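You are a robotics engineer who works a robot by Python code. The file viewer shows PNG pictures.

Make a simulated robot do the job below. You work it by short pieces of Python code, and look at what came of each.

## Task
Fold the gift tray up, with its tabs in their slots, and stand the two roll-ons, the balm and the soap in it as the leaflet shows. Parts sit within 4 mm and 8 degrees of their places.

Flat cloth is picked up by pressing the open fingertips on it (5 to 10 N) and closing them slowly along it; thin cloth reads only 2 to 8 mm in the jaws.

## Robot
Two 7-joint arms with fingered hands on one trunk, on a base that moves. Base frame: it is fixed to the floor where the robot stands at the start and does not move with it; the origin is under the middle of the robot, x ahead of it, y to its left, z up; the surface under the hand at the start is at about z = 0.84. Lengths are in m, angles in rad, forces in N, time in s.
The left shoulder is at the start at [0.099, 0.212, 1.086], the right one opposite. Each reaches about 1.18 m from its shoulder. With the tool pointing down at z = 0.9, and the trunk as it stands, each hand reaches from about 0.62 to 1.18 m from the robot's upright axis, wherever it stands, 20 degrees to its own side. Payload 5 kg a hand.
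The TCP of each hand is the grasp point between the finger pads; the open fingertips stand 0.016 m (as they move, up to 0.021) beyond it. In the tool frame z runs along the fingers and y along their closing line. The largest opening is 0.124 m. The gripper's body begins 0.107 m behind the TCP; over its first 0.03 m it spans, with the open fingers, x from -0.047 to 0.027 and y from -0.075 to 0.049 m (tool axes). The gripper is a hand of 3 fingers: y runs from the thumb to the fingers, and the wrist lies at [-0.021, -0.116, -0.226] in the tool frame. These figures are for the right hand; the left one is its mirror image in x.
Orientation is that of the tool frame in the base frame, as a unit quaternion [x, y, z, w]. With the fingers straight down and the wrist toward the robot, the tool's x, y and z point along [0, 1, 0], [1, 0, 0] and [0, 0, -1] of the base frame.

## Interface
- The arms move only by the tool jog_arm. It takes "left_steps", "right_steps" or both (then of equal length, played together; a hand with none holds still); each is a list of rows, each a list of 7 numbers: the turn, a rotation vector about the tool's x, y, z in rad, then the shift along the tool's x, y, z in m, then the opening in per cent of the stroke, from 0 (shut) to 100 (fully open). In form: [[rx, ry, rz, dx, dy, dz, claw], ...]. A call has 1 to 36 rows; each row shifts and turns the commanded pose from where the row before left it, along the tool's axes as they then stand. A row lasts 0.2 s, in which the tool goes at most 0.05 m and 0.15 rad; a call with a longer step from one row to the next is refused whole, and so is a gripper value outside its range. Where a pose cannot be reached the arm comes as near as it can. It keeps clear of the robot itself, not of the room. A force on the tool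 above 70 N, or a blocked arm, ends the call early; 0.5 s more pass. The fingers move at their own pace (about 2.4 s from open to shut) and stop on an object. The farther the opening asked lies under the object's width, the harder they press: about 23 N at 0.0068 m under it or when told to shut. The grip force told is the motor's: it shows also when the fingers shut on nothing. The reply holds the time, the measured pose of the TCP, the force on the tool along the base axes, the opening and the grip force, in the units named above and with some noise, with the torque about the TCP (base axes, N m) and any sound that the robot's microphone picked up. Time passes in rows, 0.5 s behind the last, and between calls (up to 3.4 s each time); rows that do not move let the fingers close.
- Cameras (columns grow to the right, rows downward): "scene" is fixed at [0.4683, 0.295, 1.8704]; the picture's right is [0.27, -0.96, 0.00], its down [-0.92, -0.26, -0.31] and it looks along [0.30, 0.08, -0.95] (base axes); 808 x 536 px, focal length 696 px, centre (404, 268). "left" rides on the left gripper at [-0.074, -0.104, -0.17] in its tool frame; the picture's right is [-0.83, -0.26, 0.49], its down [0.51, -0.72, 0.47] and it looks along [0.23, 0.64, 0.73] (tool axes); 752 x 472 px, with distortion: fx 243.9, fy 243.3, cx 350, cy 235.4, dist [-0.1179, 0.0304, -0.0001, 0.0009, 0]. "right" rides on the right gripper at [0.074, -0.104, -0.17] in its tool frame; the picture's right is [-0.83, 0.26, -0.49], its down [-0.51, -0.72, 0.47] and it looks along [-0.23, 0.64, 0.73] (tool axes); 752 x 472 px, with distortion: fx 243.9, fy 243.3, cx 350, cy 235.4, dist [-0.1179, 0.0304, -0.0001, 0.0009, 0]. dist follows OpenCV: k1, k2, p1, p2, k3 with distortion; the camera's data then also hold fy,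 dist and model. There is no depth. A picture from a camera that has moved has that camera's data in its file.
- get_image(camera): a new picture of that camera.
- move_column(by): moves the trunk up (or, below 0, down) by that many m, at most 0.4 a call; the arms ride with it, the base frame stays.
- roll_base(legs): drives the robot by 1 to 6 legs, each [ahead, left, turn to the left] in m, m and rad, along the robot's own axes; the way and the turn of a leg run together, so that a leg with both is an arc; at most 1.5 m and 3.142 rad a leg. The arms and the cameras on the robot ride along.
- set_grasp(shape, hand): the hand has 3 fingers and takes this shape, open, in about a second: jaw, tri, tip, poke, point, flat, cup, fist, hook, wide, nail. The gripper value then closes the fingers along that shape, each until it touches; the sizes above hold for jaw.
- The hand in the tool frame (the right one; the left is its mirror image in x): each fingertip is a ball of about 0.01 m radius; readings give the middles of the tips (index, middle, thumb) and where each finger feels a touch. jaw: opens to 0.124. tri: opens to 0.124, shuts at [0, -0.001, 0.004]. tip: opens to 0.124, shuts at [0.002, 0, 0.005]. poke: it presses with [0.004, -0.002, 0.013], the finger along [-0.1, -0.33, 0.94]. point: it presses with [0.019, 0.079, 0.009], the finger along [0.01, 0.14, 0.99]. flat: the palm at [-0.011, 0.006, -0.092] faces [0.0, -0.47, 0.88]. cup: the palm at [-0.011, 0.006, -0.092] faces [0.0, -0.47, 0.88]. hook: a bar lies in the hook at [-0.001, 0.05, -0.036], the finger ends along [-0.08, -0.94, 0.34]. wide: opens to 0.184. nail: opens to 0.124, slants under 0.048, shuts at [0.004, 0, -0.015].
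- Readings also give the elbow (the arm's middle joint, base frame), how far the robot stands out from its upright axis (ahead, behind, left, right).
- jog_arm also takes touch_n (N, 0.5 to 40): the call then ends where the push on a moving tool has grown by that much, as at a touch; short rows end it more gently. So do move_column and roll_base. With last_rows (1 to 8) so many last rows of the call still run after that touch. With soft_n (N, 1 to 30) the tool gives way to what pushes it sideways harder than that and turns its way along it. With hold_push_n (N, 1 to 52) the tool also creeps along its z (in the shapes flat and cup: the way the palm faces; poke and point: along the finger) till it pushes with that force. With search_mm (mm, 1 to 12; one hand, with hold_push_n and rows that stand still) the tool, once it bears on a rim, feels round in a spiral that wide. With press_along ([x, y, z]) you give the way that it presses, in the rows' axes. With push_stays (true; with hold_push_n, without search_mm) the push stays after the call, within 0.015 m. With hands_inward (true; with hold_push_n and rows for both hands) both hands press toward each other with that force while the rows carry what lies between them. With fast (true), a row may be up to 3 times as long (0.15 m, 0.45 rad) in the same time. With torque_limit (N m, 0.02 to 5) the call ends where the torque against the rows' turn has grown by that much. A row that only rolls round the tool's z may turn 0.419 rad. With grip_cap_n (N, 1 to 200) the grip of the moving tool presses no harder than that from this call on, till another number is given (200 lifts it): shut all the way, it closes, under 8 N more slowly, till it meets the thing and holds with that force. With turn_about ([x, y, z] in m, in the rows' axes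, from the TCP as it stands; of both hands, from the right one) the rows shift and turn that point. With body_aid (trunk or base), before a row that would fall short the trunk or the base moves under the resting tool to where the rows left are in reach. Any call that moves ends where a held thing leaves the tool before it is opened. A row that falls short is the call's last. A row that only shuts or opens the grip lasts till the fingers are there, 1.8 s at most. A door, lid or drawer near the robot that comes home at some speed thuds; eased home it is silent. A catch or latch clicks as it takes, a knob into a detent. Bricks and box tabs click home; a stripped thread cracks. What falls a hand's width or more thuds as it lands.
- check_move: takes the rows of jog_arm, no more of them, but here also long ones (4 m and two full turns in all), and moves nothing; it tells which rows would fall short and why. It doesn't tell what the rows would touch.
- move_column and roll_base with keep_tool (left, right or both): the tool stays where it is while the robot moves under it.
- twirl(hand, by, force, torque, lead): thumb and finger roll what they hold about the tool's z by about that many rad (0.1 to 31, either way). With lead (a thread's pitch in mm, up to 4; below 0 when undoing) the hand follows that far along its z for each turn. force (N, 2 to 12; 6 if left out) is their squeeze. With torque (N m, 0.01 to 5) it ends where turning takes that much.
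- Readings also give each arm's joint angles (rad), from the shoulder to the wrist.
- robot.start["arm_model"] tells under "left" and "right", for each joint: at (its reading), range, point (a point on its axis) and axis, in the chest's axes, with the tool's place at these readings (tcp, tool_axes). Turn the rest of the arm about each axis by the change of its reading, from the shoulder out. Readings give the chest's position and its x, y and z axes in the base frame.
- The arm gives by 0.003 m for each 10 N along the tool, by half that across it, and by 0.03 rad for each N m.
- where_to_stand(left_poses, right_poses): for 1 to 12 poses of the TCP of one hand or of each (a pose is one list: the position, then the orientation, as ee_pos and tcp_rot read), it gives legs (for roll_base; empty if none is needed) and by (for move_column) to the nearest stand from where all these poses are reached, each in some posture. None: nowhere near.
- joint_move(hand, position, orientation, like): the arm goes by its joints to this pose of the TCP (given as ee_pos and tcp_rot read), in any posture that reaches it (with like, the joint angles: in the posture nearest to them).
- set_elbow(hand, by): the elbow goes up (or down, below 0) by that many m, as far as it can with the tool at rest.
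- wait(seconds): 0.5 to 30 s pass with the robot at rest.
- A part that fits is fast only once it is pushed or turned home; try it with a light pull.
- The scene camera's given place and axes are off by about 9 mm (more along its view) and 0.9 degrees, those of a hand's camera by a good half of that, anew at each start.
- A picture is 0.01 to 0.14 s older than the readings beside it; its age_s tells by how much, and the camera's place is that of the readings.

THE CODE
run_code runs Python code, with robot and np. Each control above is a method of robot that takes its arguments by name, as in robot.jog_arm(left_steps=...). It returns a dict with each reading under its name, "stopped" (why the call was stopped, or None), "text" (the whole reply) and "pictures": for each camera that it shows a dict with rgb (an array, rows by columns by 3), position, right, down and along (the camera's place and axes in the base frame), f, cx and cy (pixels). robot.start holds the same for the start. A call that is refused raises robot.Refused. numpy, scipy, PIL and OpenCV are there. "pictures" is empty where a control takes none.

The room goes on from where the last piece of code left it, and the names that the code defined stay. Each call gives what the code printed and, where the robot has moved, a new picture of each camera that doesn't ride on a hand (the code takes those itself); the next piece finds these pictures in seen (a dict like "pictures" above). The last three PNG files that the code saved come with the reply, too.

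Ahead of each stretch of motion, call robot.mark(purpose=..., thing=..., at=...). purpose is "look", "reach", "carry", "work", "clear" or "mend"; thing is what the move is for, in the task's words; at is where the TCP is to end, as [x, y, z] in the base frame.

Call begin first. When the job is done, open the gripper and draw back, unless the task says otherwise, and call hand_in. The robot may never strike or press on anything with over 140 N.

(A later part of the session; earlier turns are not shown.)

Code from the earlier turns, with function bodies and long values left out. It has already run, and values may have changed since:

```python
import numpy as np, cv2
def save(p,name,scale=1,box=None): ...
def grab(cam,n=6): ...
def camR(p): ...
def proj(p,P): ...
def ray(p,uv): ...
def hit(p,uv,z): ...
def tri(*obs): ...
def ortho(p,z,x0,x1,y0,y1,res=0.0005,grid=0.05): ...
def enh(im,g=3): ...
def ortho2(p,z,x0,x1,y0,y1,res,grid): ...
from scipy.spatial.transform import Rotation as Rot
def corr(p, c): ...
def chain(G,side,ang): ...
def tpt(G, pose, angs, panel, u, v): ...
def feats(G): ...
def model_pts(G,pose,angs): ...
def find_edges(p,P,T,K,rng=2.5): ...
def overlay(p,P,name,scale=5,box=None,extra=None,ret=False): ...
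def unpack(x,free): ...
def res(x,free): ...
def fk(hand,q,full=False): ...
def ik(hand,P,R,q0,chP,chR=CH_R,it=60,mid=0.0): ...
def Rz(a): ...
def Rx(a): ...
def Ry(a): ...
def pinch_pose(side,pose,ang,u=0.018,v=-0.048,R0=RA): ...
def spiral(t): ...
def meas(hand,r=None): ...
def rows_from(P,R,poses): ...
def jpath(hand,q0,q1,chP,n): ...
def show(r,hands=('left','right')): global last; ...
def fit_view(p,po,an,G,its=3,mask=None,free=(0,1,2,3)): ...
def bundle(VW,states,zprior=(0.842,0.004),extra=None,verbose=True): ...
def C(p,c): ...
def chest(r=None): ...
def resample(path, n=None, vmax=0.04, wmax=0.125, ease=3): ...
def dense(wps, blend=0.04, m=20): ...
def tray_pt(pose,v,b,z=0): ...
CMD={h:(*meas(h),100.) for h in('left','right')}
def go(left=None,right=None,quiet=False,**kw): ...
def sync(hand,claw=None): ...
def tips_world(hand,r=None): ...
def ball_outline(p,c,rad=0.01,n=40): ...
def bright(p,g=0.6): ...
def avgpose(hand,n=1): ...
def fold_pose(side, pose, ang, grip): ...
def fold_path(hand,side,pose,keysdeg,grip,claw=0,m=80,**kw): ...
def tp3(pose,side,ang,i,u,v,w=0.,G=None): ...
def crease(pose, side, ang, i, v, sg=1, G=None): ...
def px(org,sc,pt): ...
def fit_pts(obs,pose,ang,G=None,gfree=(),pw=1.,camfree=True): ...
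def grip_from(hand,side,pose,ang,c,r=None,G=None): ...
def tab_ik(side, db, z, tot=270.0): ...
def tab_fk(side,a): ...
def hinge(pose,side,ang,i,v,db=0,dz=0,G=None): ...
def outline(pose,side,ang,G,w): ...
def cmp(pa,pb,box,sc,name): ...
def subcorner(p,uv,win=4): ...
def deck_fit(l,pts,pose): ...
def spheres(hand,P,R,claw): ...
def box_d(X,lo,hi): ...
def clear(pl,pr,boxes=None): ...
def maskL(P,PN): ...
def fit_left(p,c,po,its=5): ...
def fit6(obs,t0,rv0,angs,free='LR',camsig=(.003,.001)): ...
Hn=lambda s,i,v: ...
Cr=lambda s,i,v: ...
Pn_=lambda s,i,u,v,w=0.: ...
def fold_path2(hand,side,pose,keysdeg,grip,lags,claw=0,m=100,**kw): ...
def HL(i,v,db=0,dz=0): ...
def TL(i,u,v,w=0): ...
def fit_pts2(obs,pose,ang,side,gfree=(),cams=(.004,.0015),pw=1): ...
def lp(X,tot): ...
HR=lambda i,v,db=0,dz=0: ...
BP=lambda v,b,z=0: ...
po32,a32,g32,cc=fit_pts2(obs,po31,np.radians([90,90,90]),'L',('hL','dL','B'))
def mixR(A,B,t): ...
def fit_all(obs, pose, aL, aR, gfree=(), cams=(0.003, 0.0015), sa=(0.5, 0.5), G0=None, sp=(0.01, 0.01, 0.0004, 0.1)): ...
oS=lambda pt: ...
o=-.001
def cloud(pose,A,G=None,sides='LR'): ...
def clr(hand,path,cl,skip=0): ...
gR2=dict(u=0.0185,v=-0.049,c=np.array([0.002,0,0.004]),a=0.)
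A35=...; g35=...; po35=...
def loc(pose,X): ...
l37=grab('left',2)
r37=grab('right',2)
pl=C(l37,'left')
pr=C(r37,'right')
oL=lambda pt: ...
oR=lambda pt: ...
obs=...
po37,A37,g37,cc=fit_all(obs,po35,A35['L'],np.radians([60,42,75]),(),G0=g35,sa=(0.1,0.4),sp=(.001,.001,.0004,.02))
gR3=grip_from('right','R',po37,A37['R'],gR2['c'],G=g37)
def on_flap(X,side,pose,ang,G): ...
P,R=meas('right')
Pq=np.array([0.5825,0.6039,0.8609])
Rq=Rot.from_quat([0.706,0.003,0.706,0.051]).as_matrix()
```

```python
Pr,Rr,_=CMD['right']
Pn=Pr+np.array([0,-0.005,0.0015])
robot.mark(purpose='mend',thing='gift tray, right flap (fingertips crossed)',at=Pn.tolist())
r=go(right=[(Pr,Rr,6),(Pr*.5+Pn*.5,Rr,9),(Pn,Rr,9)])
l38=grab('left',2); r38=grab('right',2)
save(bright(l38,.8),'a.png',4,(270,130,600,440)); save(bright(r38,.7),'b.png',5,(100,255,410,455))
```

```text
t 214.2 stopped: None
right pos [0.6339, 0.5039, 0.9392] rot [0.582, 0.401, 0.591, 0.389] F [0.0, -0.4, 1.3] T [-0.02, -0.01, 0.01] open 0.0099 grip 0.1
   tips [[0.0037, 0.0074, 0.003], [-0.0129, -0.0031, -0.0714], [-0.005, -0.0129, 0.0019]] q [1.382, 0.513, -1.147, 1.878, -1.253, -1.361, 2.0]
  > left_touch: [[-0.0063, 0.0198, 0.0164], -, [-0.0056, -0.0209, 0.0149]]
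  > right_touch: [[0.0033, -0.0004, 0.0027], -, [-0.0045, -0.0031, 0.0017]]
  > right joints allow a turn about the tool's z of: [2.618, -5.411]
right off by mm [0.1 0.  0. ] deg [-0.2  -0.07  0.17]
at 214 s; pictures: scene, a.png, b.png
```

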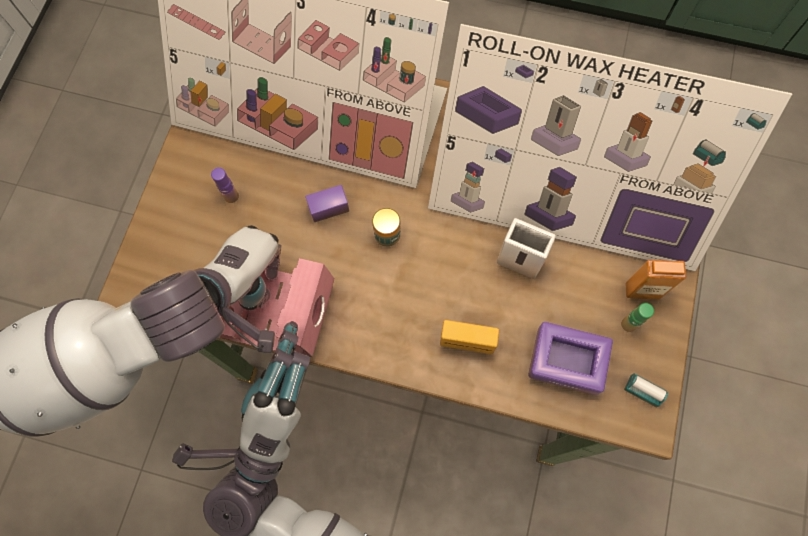

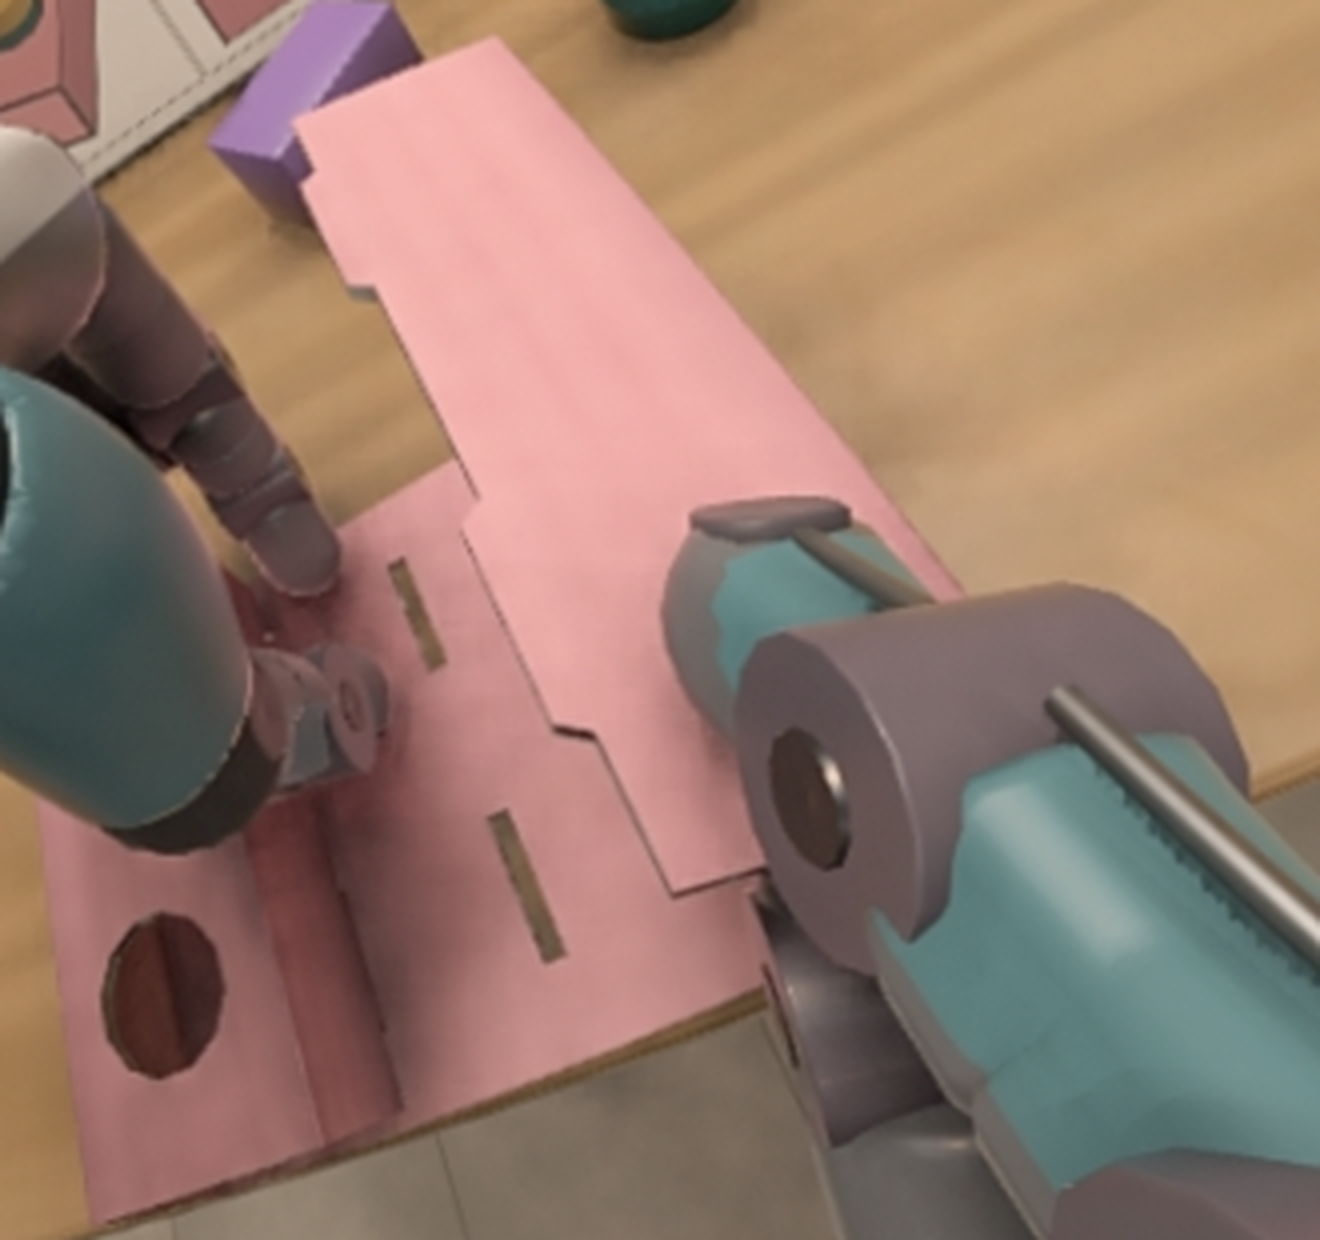

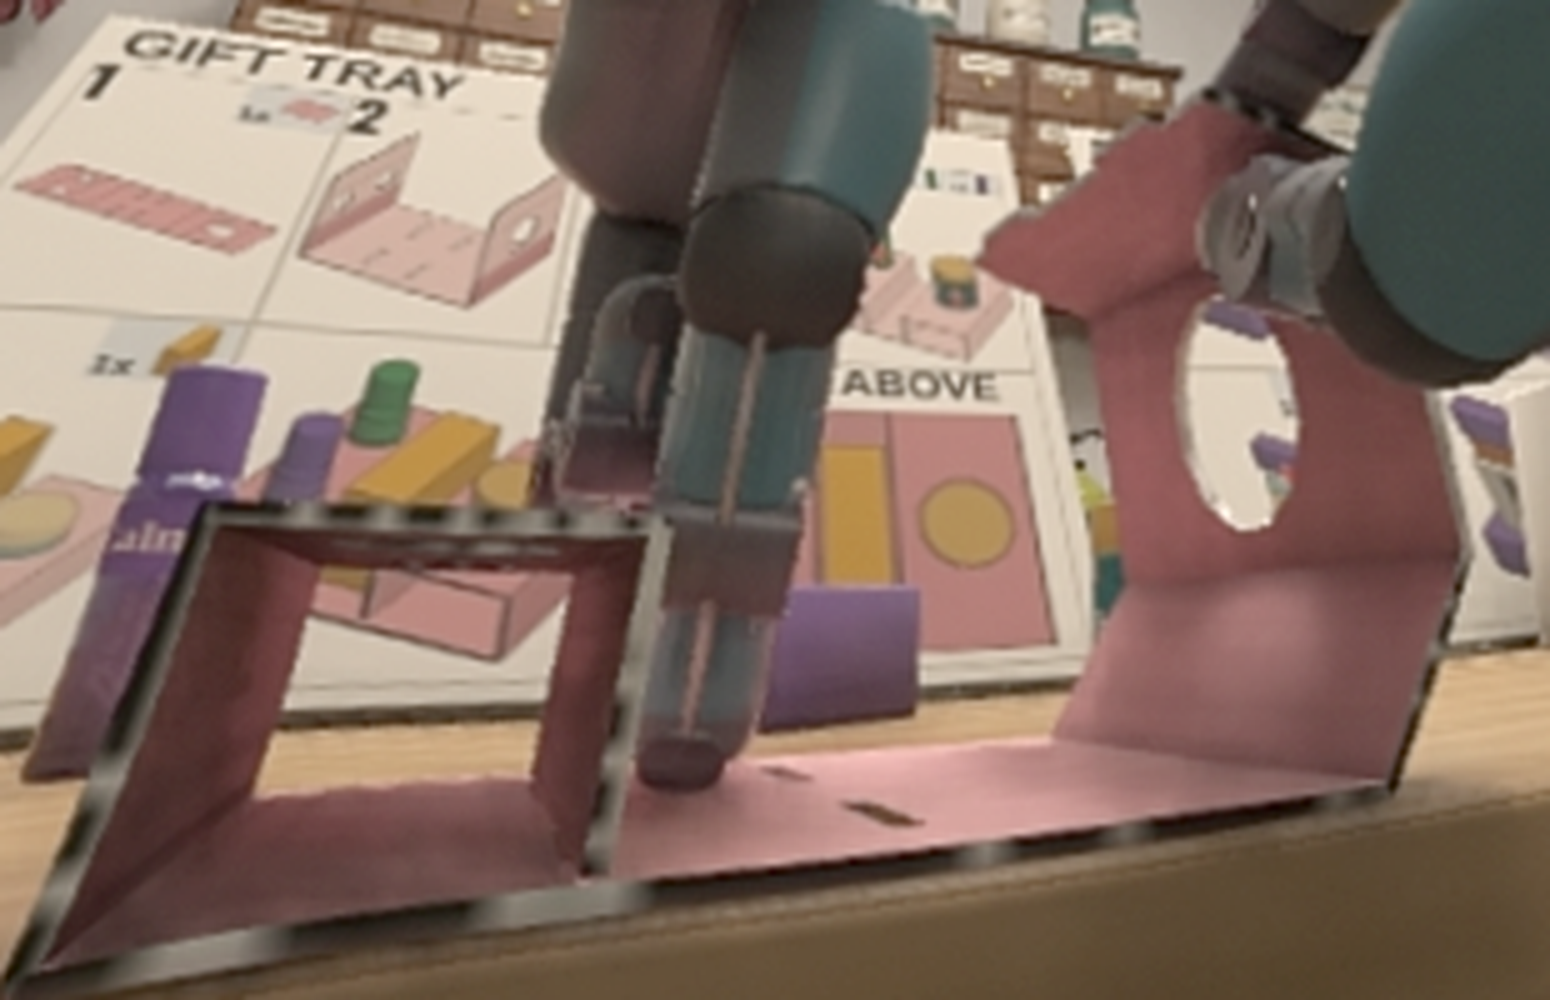

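```python
pl=C(l38,'left'); pr=C(r38,'right'); oL=lambda pt:px((270,130),4,pt); oR=lambda pt:px((100,255),5,pt)
obs=[(pl,oL(a),b) for a,b in [((91,1225),('L',1,0,-.06,o)),((327,1147),('L',1,'dL',-.06,o)),((163,996),('L',1,'cL',-.03,o)),
  ((395,559),('R',-1,'sR',.044,.001)),((437,669),('R',-1,'sR',.016,.001)),((497,813),('R',-1,'sR',-.016,.001)),((556,961),('R',-1,'sR',-.044,.001)),
  ((497,37),('R',2,0,.06,o)),((293,121),('R',2,'fR',.057,o)),((673,892),('R',2,'fR',-.057,o)),((401,1109),('L',2,'fL',-.057,o))]]
obs+=[(pr,oR(a),b) for a,b in [((208,513),('L',1,0,-.06,0)),((657,527),('L',2,0,-.06,0)),((595,872),('L',2,'fL',-.057,0)),((1392,787),('R',0,0,-.06,0)),((1465,555),('R',1,0,-.06,0)),
  ((1088,320),('R',2,0,.06,.001)),((1128,585),('R',1,0,.06,.001)),((1053,740),('R',0,0,.06,.001)),((975,264),('R',2,'fR',.057,0)),((1212,95),('R',2,'fR',-.057,0))]]
po38,A38,g38,cc=fit_all(obs,po35,A35['L'],np.radians([56,45,62]),(),G0=g35,sa=(0.1,0.4),sp=(.001,.001,.0004,.02))
print(grip_from('right','R',po38,A38['R'],gR2['c'],G=g38))
print(on_flap(tips_world('right'),'R',po38,A38['R'],g38).round(4))
```

```text
pose [0.6819 0.5728 0.8421 0.033 ] +- [0.0009 0.0008 0.0004 0.0028]
L [91.8 88.9 93.2] +- [0.6 0.8 0.6] sum 273.9 tab db,z [-0.6 -1.3] crease3 [26.1 35.2]
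R [57.7 39.8 65.1] +- [0.7 1.1 0.9] sum 162.6 tab db,z [-37.2 102.7] crease3 [-82.   91.5]
{}
[[0.6, 0.0], [-2.7, 0.0], [-0.7, -0.5], [0.2, 0.9], [0.5, 0.1], [-0.1, -0.1], [-0.0, -0.2], [-0.1, -0.4], [0.0, 0.3], [0.2, -0.1], [0.4, 0.1], [-0.0, -0.3], [0.9, 0.3], [-0.2, 0.2], [-0.3, 0.1], [0.4, -0.3], [1.3, 0.2], [-0.1, 0.9], [-0.2, -0.3], [-0.3, -0.4], [-1.8, -0.3]]
[[ 0.0001 -0.0006 -0.0007 -0.0008 -0.0029 -0.0001]
 [ 0.0005  0.0014 -0.0003 -0.0021 -0.0004  0.0002]]
u,v,w [ 0.0176 -0.0462 -0.0011] tool vs flap deg [-0.3 -0.6  4.6]
{'u': np.float64(0.017644809507156228), 'v': np.float64(-0.046201351848581484), 'c': array([ 0.00190958, -0.00111368,  0.00399491]), 'a': np.float64(0.08098431746839317)}
[[ 0.0188 -0.0472 -0.0086]
 [ 0.0039 -0.1217  0.0035]
 [ 0.0117 -0.0483  0.0123]]
at 214 s; pictures: none, as the robot has not moved
```

```python
Pr,Rr,_=CMD['right']
Pn=Pr+np.array([-0.0005,-0.0005,0.0])
r=go(right=[(Pn,Rr,16),(Pn,Rr,16)])
l39=grab('left',2); r39=grab('right',2)
save(bright(l39,.8),'a.png',4,(270,130,600,440)); save(bright(r39,.7),'b.png',10,(280,245,410,370))
```

```text
t 214.9 stopped: None
right pos [0.6316, 0.5026, 0.9375] rot [0.583, 0.401, 0.59, 0.389] F [0.1, -0.5, -0.5] T [-0.01, 0.02, -0.04] open 0.019 grip 0.1
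   tips [[0.0021, 0.0196, 0.0052], [-0.0129, -0.0045, -0.062], [-0.0016, -0.0208, 0.0047]] q [1.381, 0.513, -1.147, 1.881, -1.255, -1.361, 2.0]
  > left_touch: [[-0.0064, 0.0197, 0.0154], -, [-0.0062, -0.0218, 0.0146]]
  > right joints allow a turn about the tool's z of: [2.618, -5.411]
right off by mm [-1.7 -0.8 -1.7] deg [-0.2   0.07  0.08]
at 215 s; pictures: scene, a.png, b.png
```

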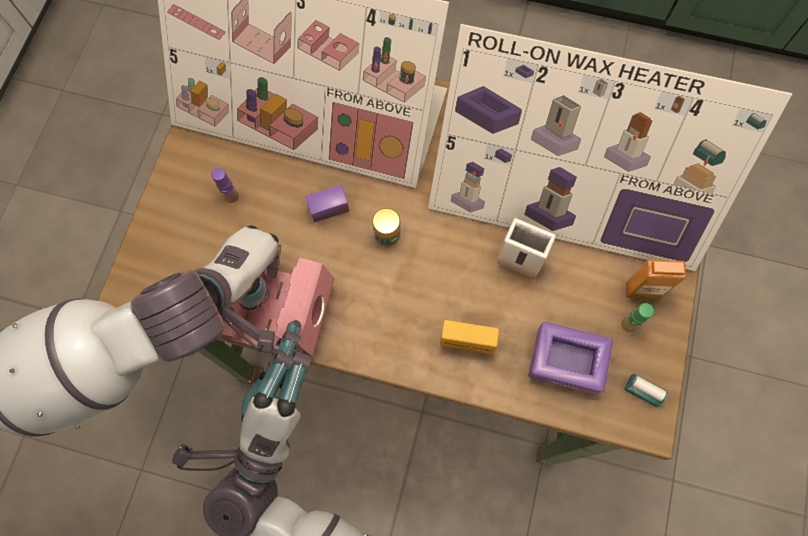

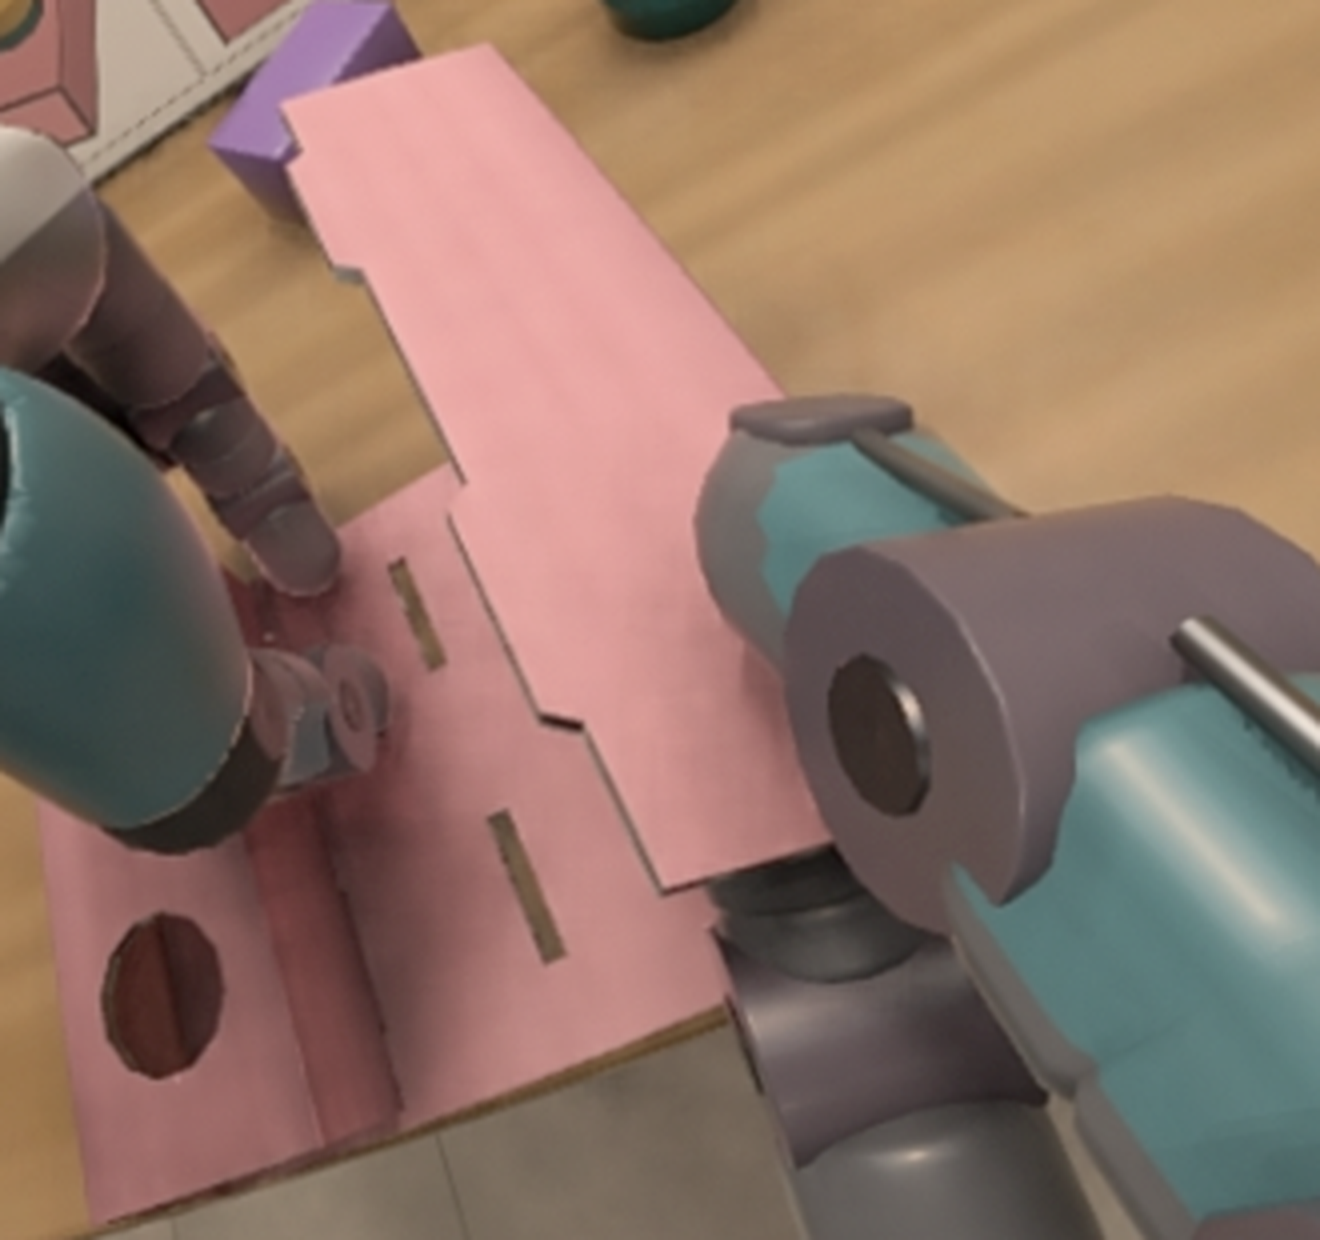

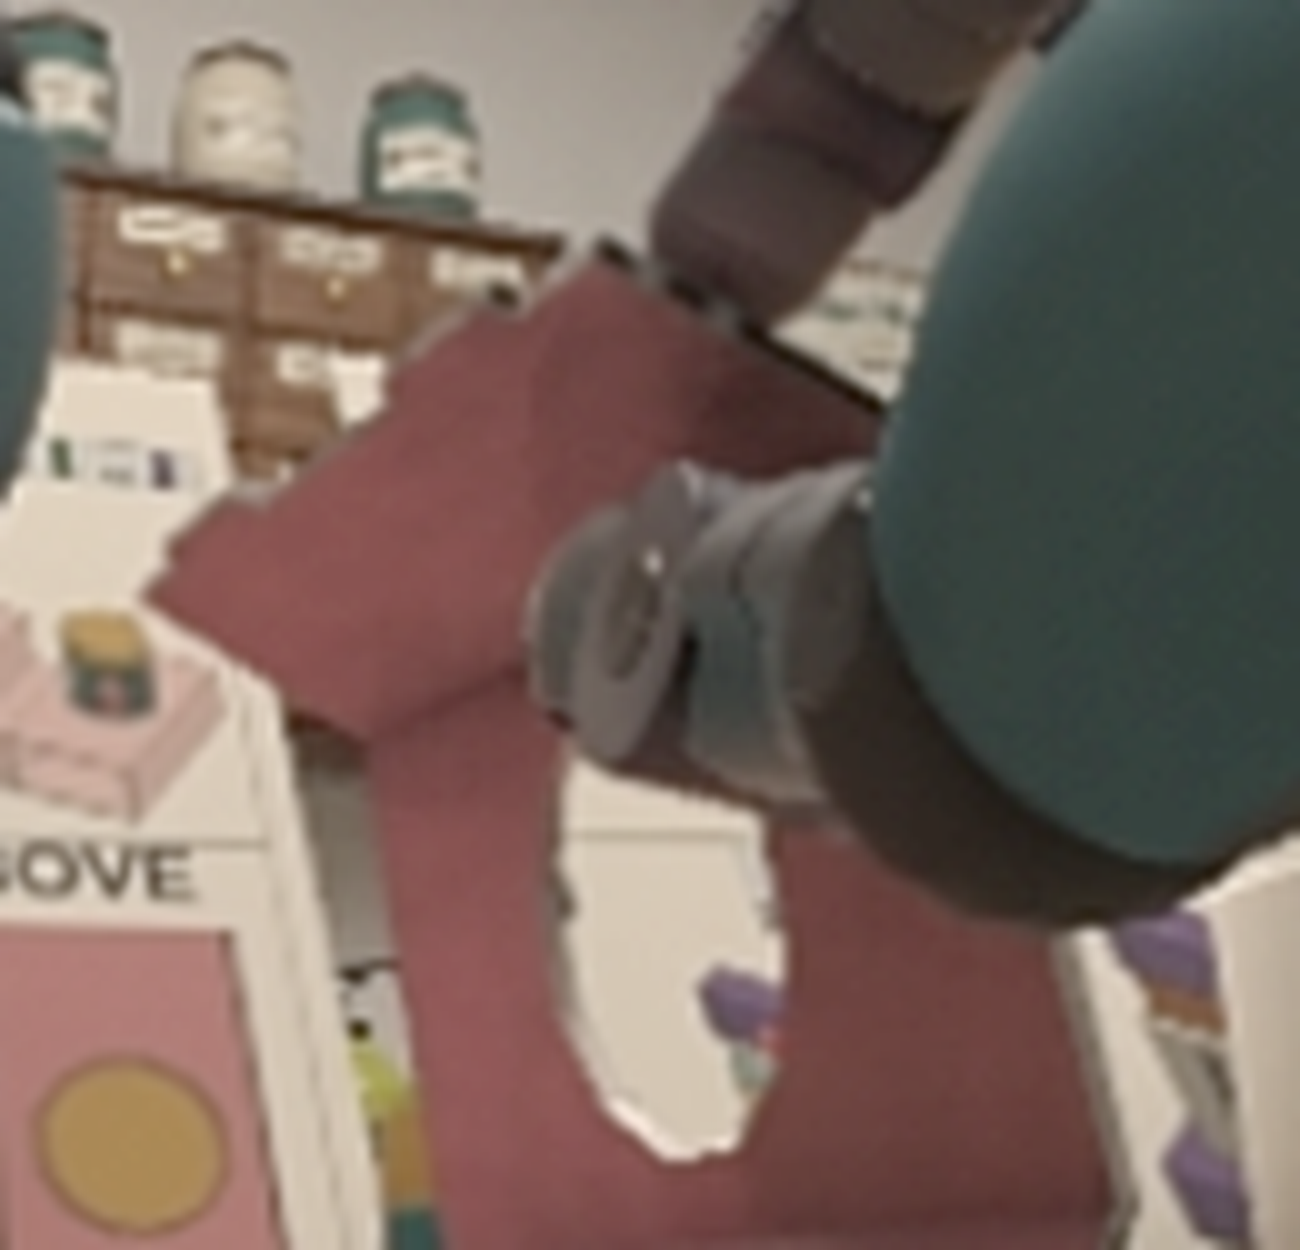

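```python
pl=C(l39,'left'); pr=C(r39,'right'); oL=lambda pt:px((270,130),4,pt); oR=lambda pt:px((280,245),10,pt)
obs=[(pl,oL(a),b) for a,b in [((91,1225),('L',1,0,-.06,o)),((163,996),('L',1,'cL',-.03,o)),
  ((395,559),('R',-1,'sR',.044,.001)),((437,669),('R',-1,'sR',.016,.001)),((497,813),('R',-1,'sR',-.016,.001)),((556,961),('R',-1,'sR',-.044,.001)),
  ((490,42),('R',2,0,.06,o)),((280,104),('R',2,'fR',.057,o)),((663,888),('R',2,'fR',-.057,o)),((401,1109),('L',2,'fL',-.057,o))]]
obs+=[(pr,oR(a),b) for a,b in [((365,742),('R',2,0,.06,.001)),((140,597),('R',2,'fR',.057,0)),((600,245),('R',2,'fR',-.057,0))]]
im=bright(r39,.7); save(im,'b.png',5,(100,255,410,455))
po39,A39,g39,cc=fit_all(obs,po38,A38['L'],np.radians([57,41,57]),(),G0=g35,sa=(0.02,0.04),sp=(.0003,.0003,.0002,.003))
print(grip_from('right','R',po39,A39['R'],gR2['c'],G=g39))
print(on_flap(tips_world('right'),'R',po39,A39['R'],g39).round(4))
```

```text
pose [0.6817 0.5728 0.842  0.0335] +- [0.0003 0.0003 0.0002 0.0022]
L [92.2 89.6 93.2] +- [0.6 1.  0.7] sum 275.0 tab db,z [-1.1 -2. ] crease3 [25.9 34.4]
R [57.1 42.3 56.1] +- [1.  1.5 0.9] sum 155.4 tab db,z [-37.2 106.6] crease3 [-80.4  91.1]
{}
[[0.3, 0.1], [-0.5, -0.6], [0.1, 0.7], [0.3, -0.0], [-0.2, -0.1], [-0.2, -0.1], [-0.2, -0.2], [0.0, -0.0], [0.1, -0.0], [0.1, 0.4], [0.4, 0.1], [0.2, -0.4], [-0.6, 0.3]]
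[[ 0.0001  0.0002  0.0005 -0.0005 -0.0026  0.0002]
 [-0.0004 -0.0001  0.0003 -0.0024  0.0008  0.0006]]
u,v,w [ 0.0146 -0.0484  0.001 ] tool vs flap deg [-0.2 -0.8 -2.5]
{'u': np.float64(0.014576658800710728), 'v': np.float64(-0.04843196626931612), 'c': array([0.00195643, 0.00100428, 0.00400463]), 'a': np.float64(-0.04338300512455058)}
[[ 0.0155 -0.0473 -0.0186]
 [ 0.0004 -0.1146  0.0052]
 [ 0.0101 -0.0477  0.0216]]
at 215 s; pictures: b.png
```

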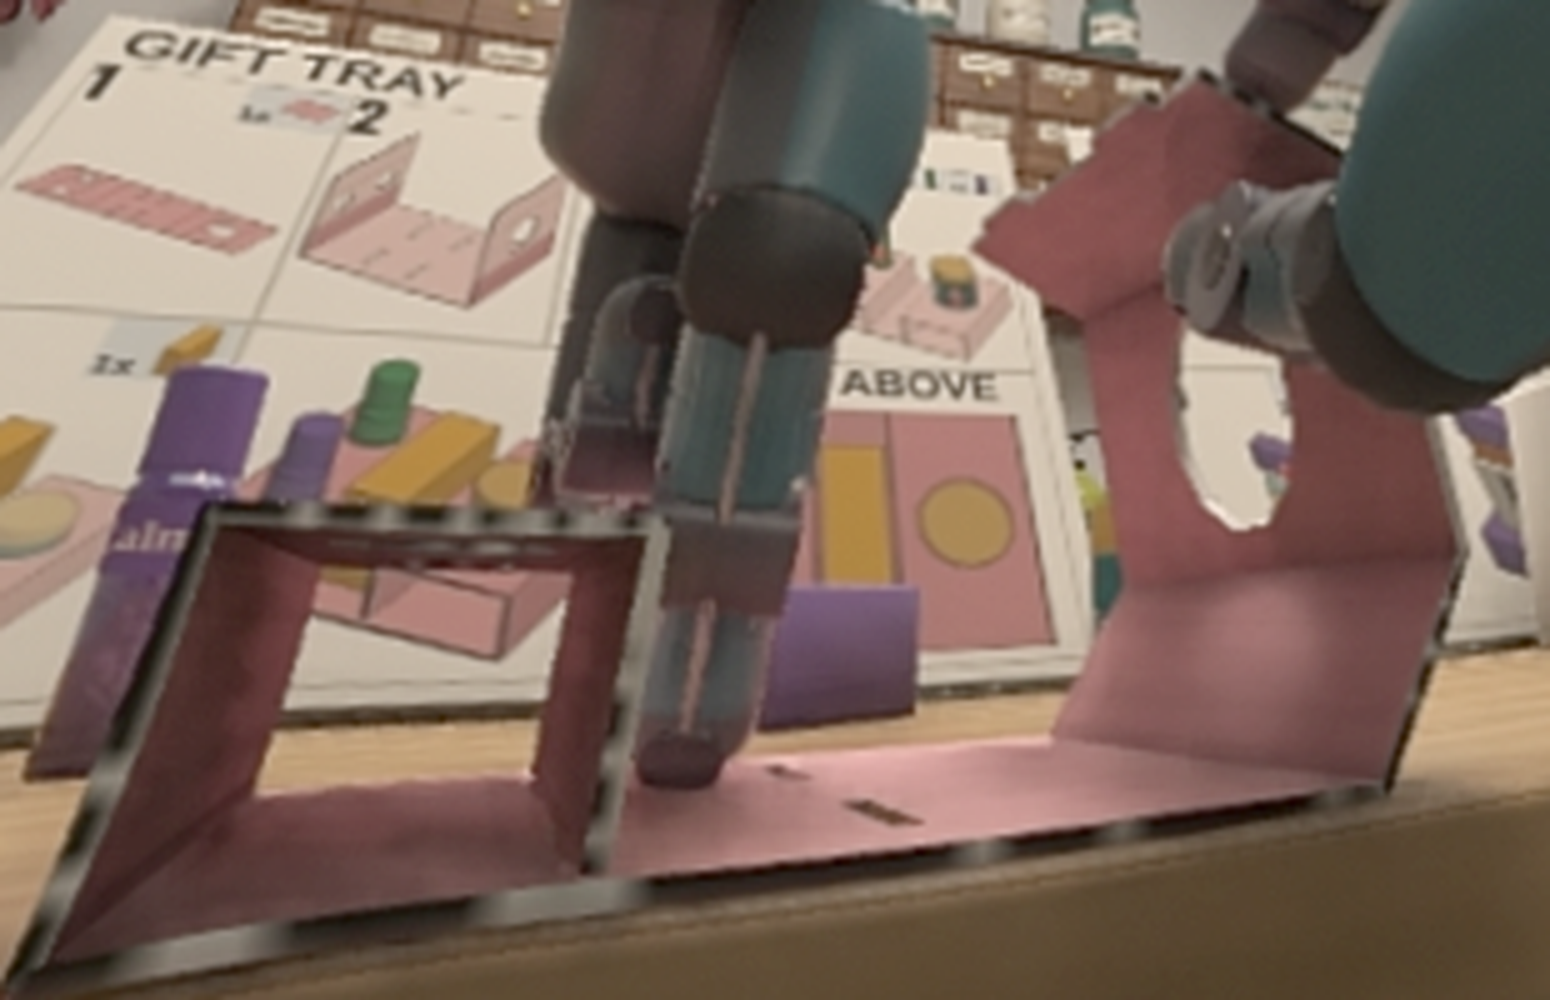

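```python
Pr,Rr,_=CMD['right']
Pn=Pr+Rr@np.array([0.0045,0.0003,0.0])
robot.mark(purpose='mend',thing='gift tray, right flap (new pinch)',at=Pn.tolist())
r=go(right=[(Pr*.3+Pn*.7,Rr,12),(Pn,Rr,8),(Pn,Rr,4)])
print(on_flap(tips_world('right'),'R',po39,A39['R'],g39).round(4))
```

```text
t 216.8 stopped: None
right pos [0.6315, 0.5064, 0.9416] rot [0.583, 0.4, 0.59, 0.389] F [1.0, -1.1, 0.3] T [0.02, 0.03, -0.04] open 0.0085 grip 12.5
   tips [[0.0037, 0.0091, 0.0046], [-0.0133, -0.0042, -0.0632], [0.0004, -0.0089, 0.0018]] q [1.391, 0.508, -1.157, 1.878, -1.25, -1.37, 1.998]
  > left_touch: [[-0.0055, 0.0196, 0.015], -, [-0.0063, -0.0212, 0.0155]]
  > right_touch: [[0.005, 0.002, 0.0039], -, [0.0003, -0.0017, 0.0019]]
  > right joints allow a turn about the tool's z of: [2.618, -5.411]
right off by mm [-1.7 -1.   0.5] deg [-0.13  0.02  0.02]
[[ 0.0218 -0.0478 -0.0102]
 [ 0.0052 -0.1158  0.0028]
 [ 0.0178 -0.0506  0.0077]]
at 217 s; pictures: scene
```

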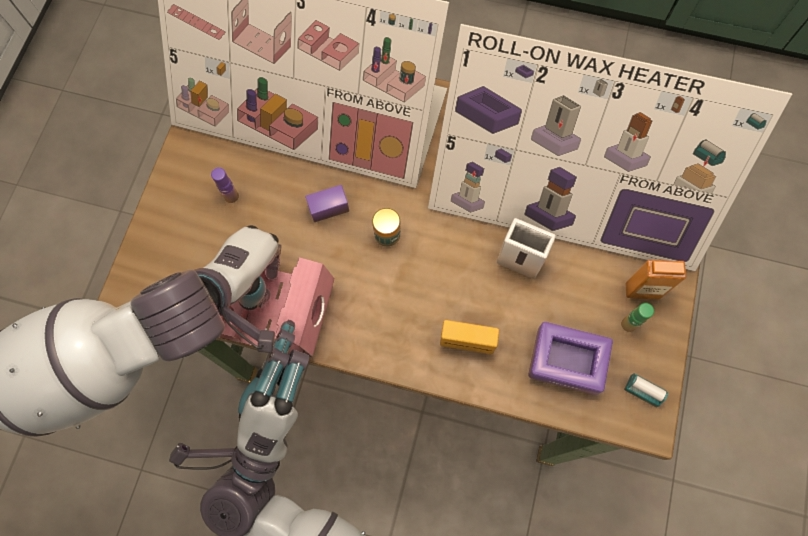

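```python
l40=grab('left',2); r40=grab('right',2)
save(bright(l40,.8),'a.png',4,(270,130,600,440)); save(bright(r40,.7),'b.png',5,(100,255,410,455))
```

```text
at 217 s; pictures: a.png, b.png
```

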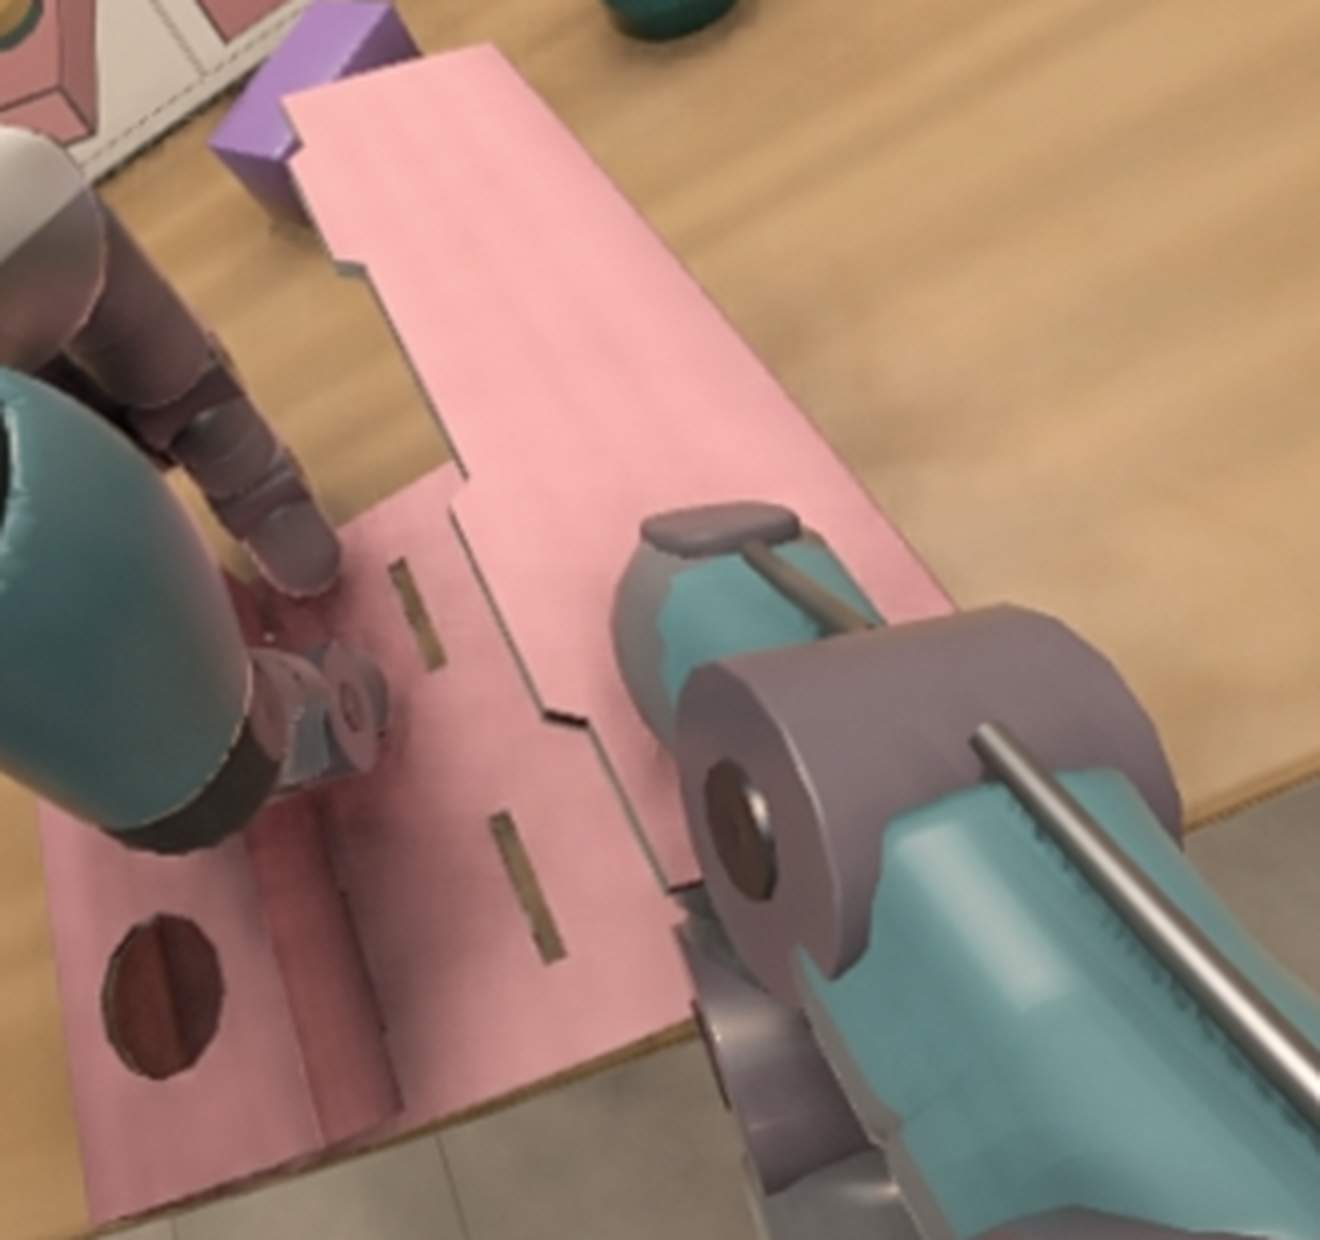

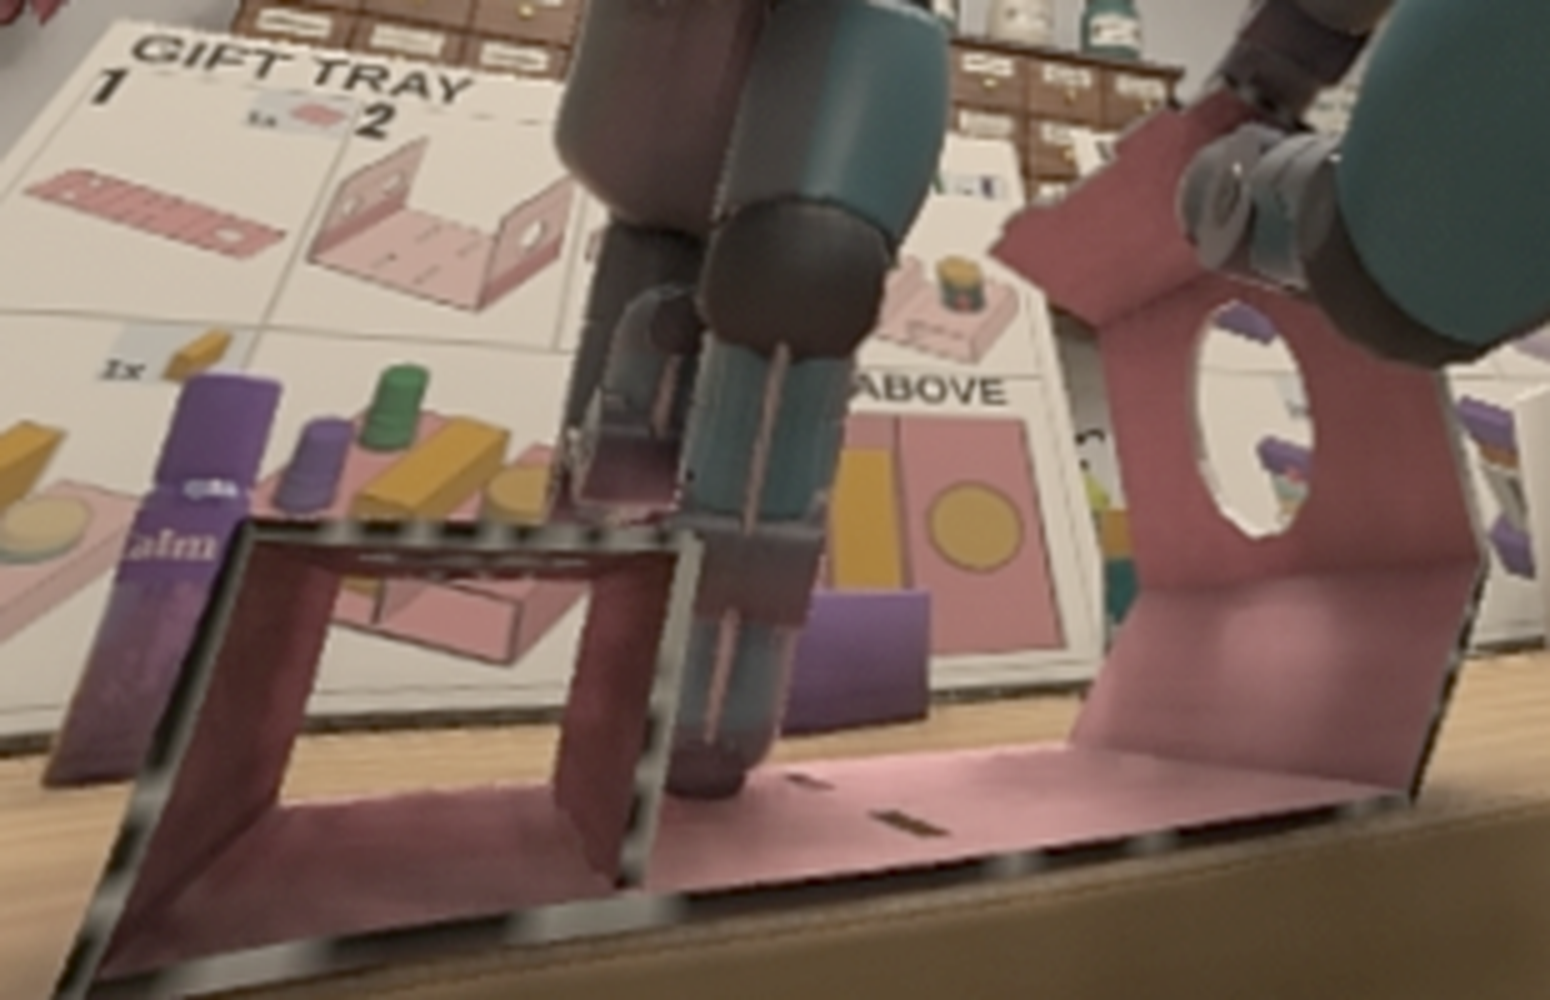

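```python
poR=np.array([0.6825,0.573,0.8422,0.027]); cR=np.array([0.002,0,0.0035])
aR0=np.radians([57,41.8,55.8])
gR3=grip_from('right','R',poR,aR0,cR); gR3['c']=cR; print(gR3)
keysR=[np.degrees(aR0),[60,52,86],[74,70,101],tab_ik('R',0,0.007,269)]
print(keysR,[tab_fk('R',k_) for k_ in keysR])
fp,fa=fold_path2('right','R',poR,keysR,gR3,[np.degrees(gR3['a']),-6,-7,-5],vmax=0.02,wmax=0.11)
n=len(fp); out=[]
for i,(P,R,c_) in enumerate(fp):
    t=np.clip((i-4)/(n-8),0,1); R2=R@Ry(np.radians(6)*t); out.append((P+R@cR-R2@cR,R2,4 if i<3 else 0))
fp=out
print(n, fp[-1][0], fp[-1][1][:,2]); clear([CMD['left']],fp)
print(robot.check_move(right_steps=rows_from(*CMD['right'][:2],fp))['text'][:250])
```

```text
u,v,w [ 0.02   -0.0493 -0.0007] tool vs flap deg [-0.2 -0.5 -3.3]
{'u': np.float64(0.02003948567476318), 'v': np.float64(-0.0492633116690964), 'c': array([0.002 , 0.    , 0.0035]), 'a': np.float64(-0.05675593478889914)}
[array([57. , 41.8, 55.8]), [60, 52, 86], [74, 70, 101], array([89.90428778, 82.21944178, 96.87627045])] [array([-38.5, 106.8]), array([-21.4,  76.7]), array([-6., 37.]), array([0., 7.])]
start mismatch mm [1.7 0.8 0.1] deg [ 0.1  0.  -0.5]
21 [0.63024135 0.56205518 0.8684088 ] [ 0.99435626  0.01955995 -0.10427384]
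hands [14, 13, 12, 14, 15, 18, 21, 23, 20, 18, 16, 15, 14, 14, 11, 9, 8, 10, 13, 14, 14]
L [3, 3, 3, 3, 3, 3, 3, 3, 3, 3, 3, 3, 3, 3, 3, 3, 3, 3, 3, 3, 3]
R [50, 48, 45, 44, 43, 41, 40, 39, 39, 39, 39, 39, 39, 38, 36, 35, 32, 28, 23, 16, 12]
every row is in reach
right fingertips at the last pose, as now bent (base frame): [[0.632, 0.571, 0.863], [0.568, 0.558, 0.888], [0.631, 0.553, 0.868]]
at 217 s; pictures: scene
```

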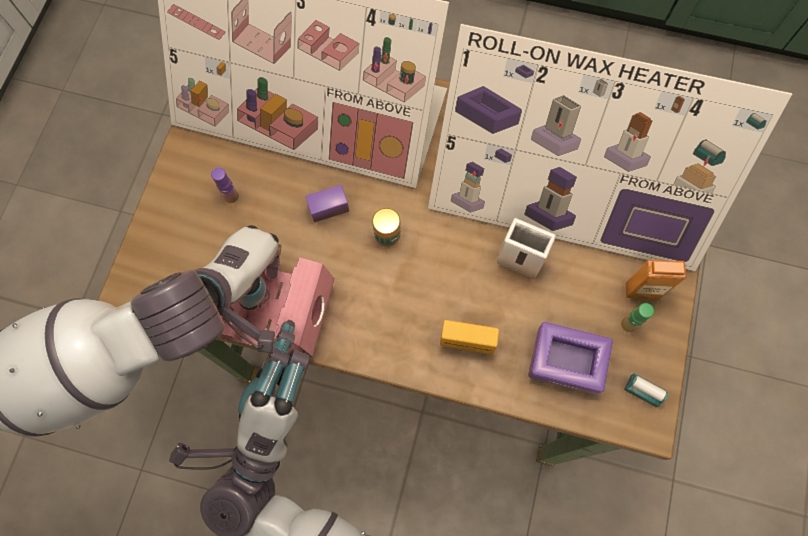

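```python
robot.mark(purpose='work',thing='gift tray: fold the right side over',at=fp[-1][0].tolist())
r=go(right=fp[:10])
t=np.array(r['right_fingertips']); cross=t[0,0]-t[2,0]; print('cross',cross)
if abs(cross)<0.0065 and not r['stopped']:
    r=go(right=fp[10:])
l41=grab('left',3); r41=grab('right',3)
save(bright(l41,.8),'a.png',2); save(bright(r41,.6),'b.png',2)
```

```text
t 219.3 stopped: None
right pos [0.6306, 0.526, 0.9188] rot [0.322, 0.636, 0.353, 0.607] F [2.2, 0.9, 0.1] T [0.08, -0.05, -0.02] open 0.004 grip 23.0
   tips [[0.0035, 0.0077, 0.0041], [-0.0117, -0.0031, -0.0706], [0.0004, -0.0089, 0.0018]] q [1.588, 0.745, -1.375, 1.953, -1.227, -0.902, 1.44]
  > left_touch: [[-0.0061, 0.0194, 0.0155], -, [-0.0047, -0.0213, 0.0152]]
  > right_touch: [[0.0045, 0.002, 0.0035], -, [-0.0001, -0.0015, 0.0019]]
  > right joints allow a turn about the tool's z of: [3.491, -4.538]
right off by mm [-0.4 -1.1 -2.2] deg [-0.17 -0.39 -0.16]
cross 0.0031
t 222.0 stopped: None
right pos [0.6281, 0.5617, 0.867] rot [-0.034, 0.74, -0.016, 0.671] F [1.3, 0.3, 0.2] T [0.06, -0.08, -0.01] open 0.004 grip 23.7
   tips [[0.0045, 0.0092, 0.0042], [-0.0117, -0.0031, -0.0706], [0.0004, -0.0089, 0.0018]] q [2.147, 0.733, -1.887, 2.026, -0.379, -0.668, 0.328]
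  > left_touch: [[-0.0058, 0.0197, 0.015], -, [-0.0051, -0.0221, 0.0147]]
  > right_touch: [[0.0042, 0.0015, 0.0035], -, [0.0, -0.0007, 0.0019]]
  > right joints allow a turn about the tool's z of: [4.363, -3.491]
right off by mm [-2.1 -0.4 -1.4] deg [ 0.03 -0.34  0.14]
at 222 s; pictures: scene, a.png, b.png
```

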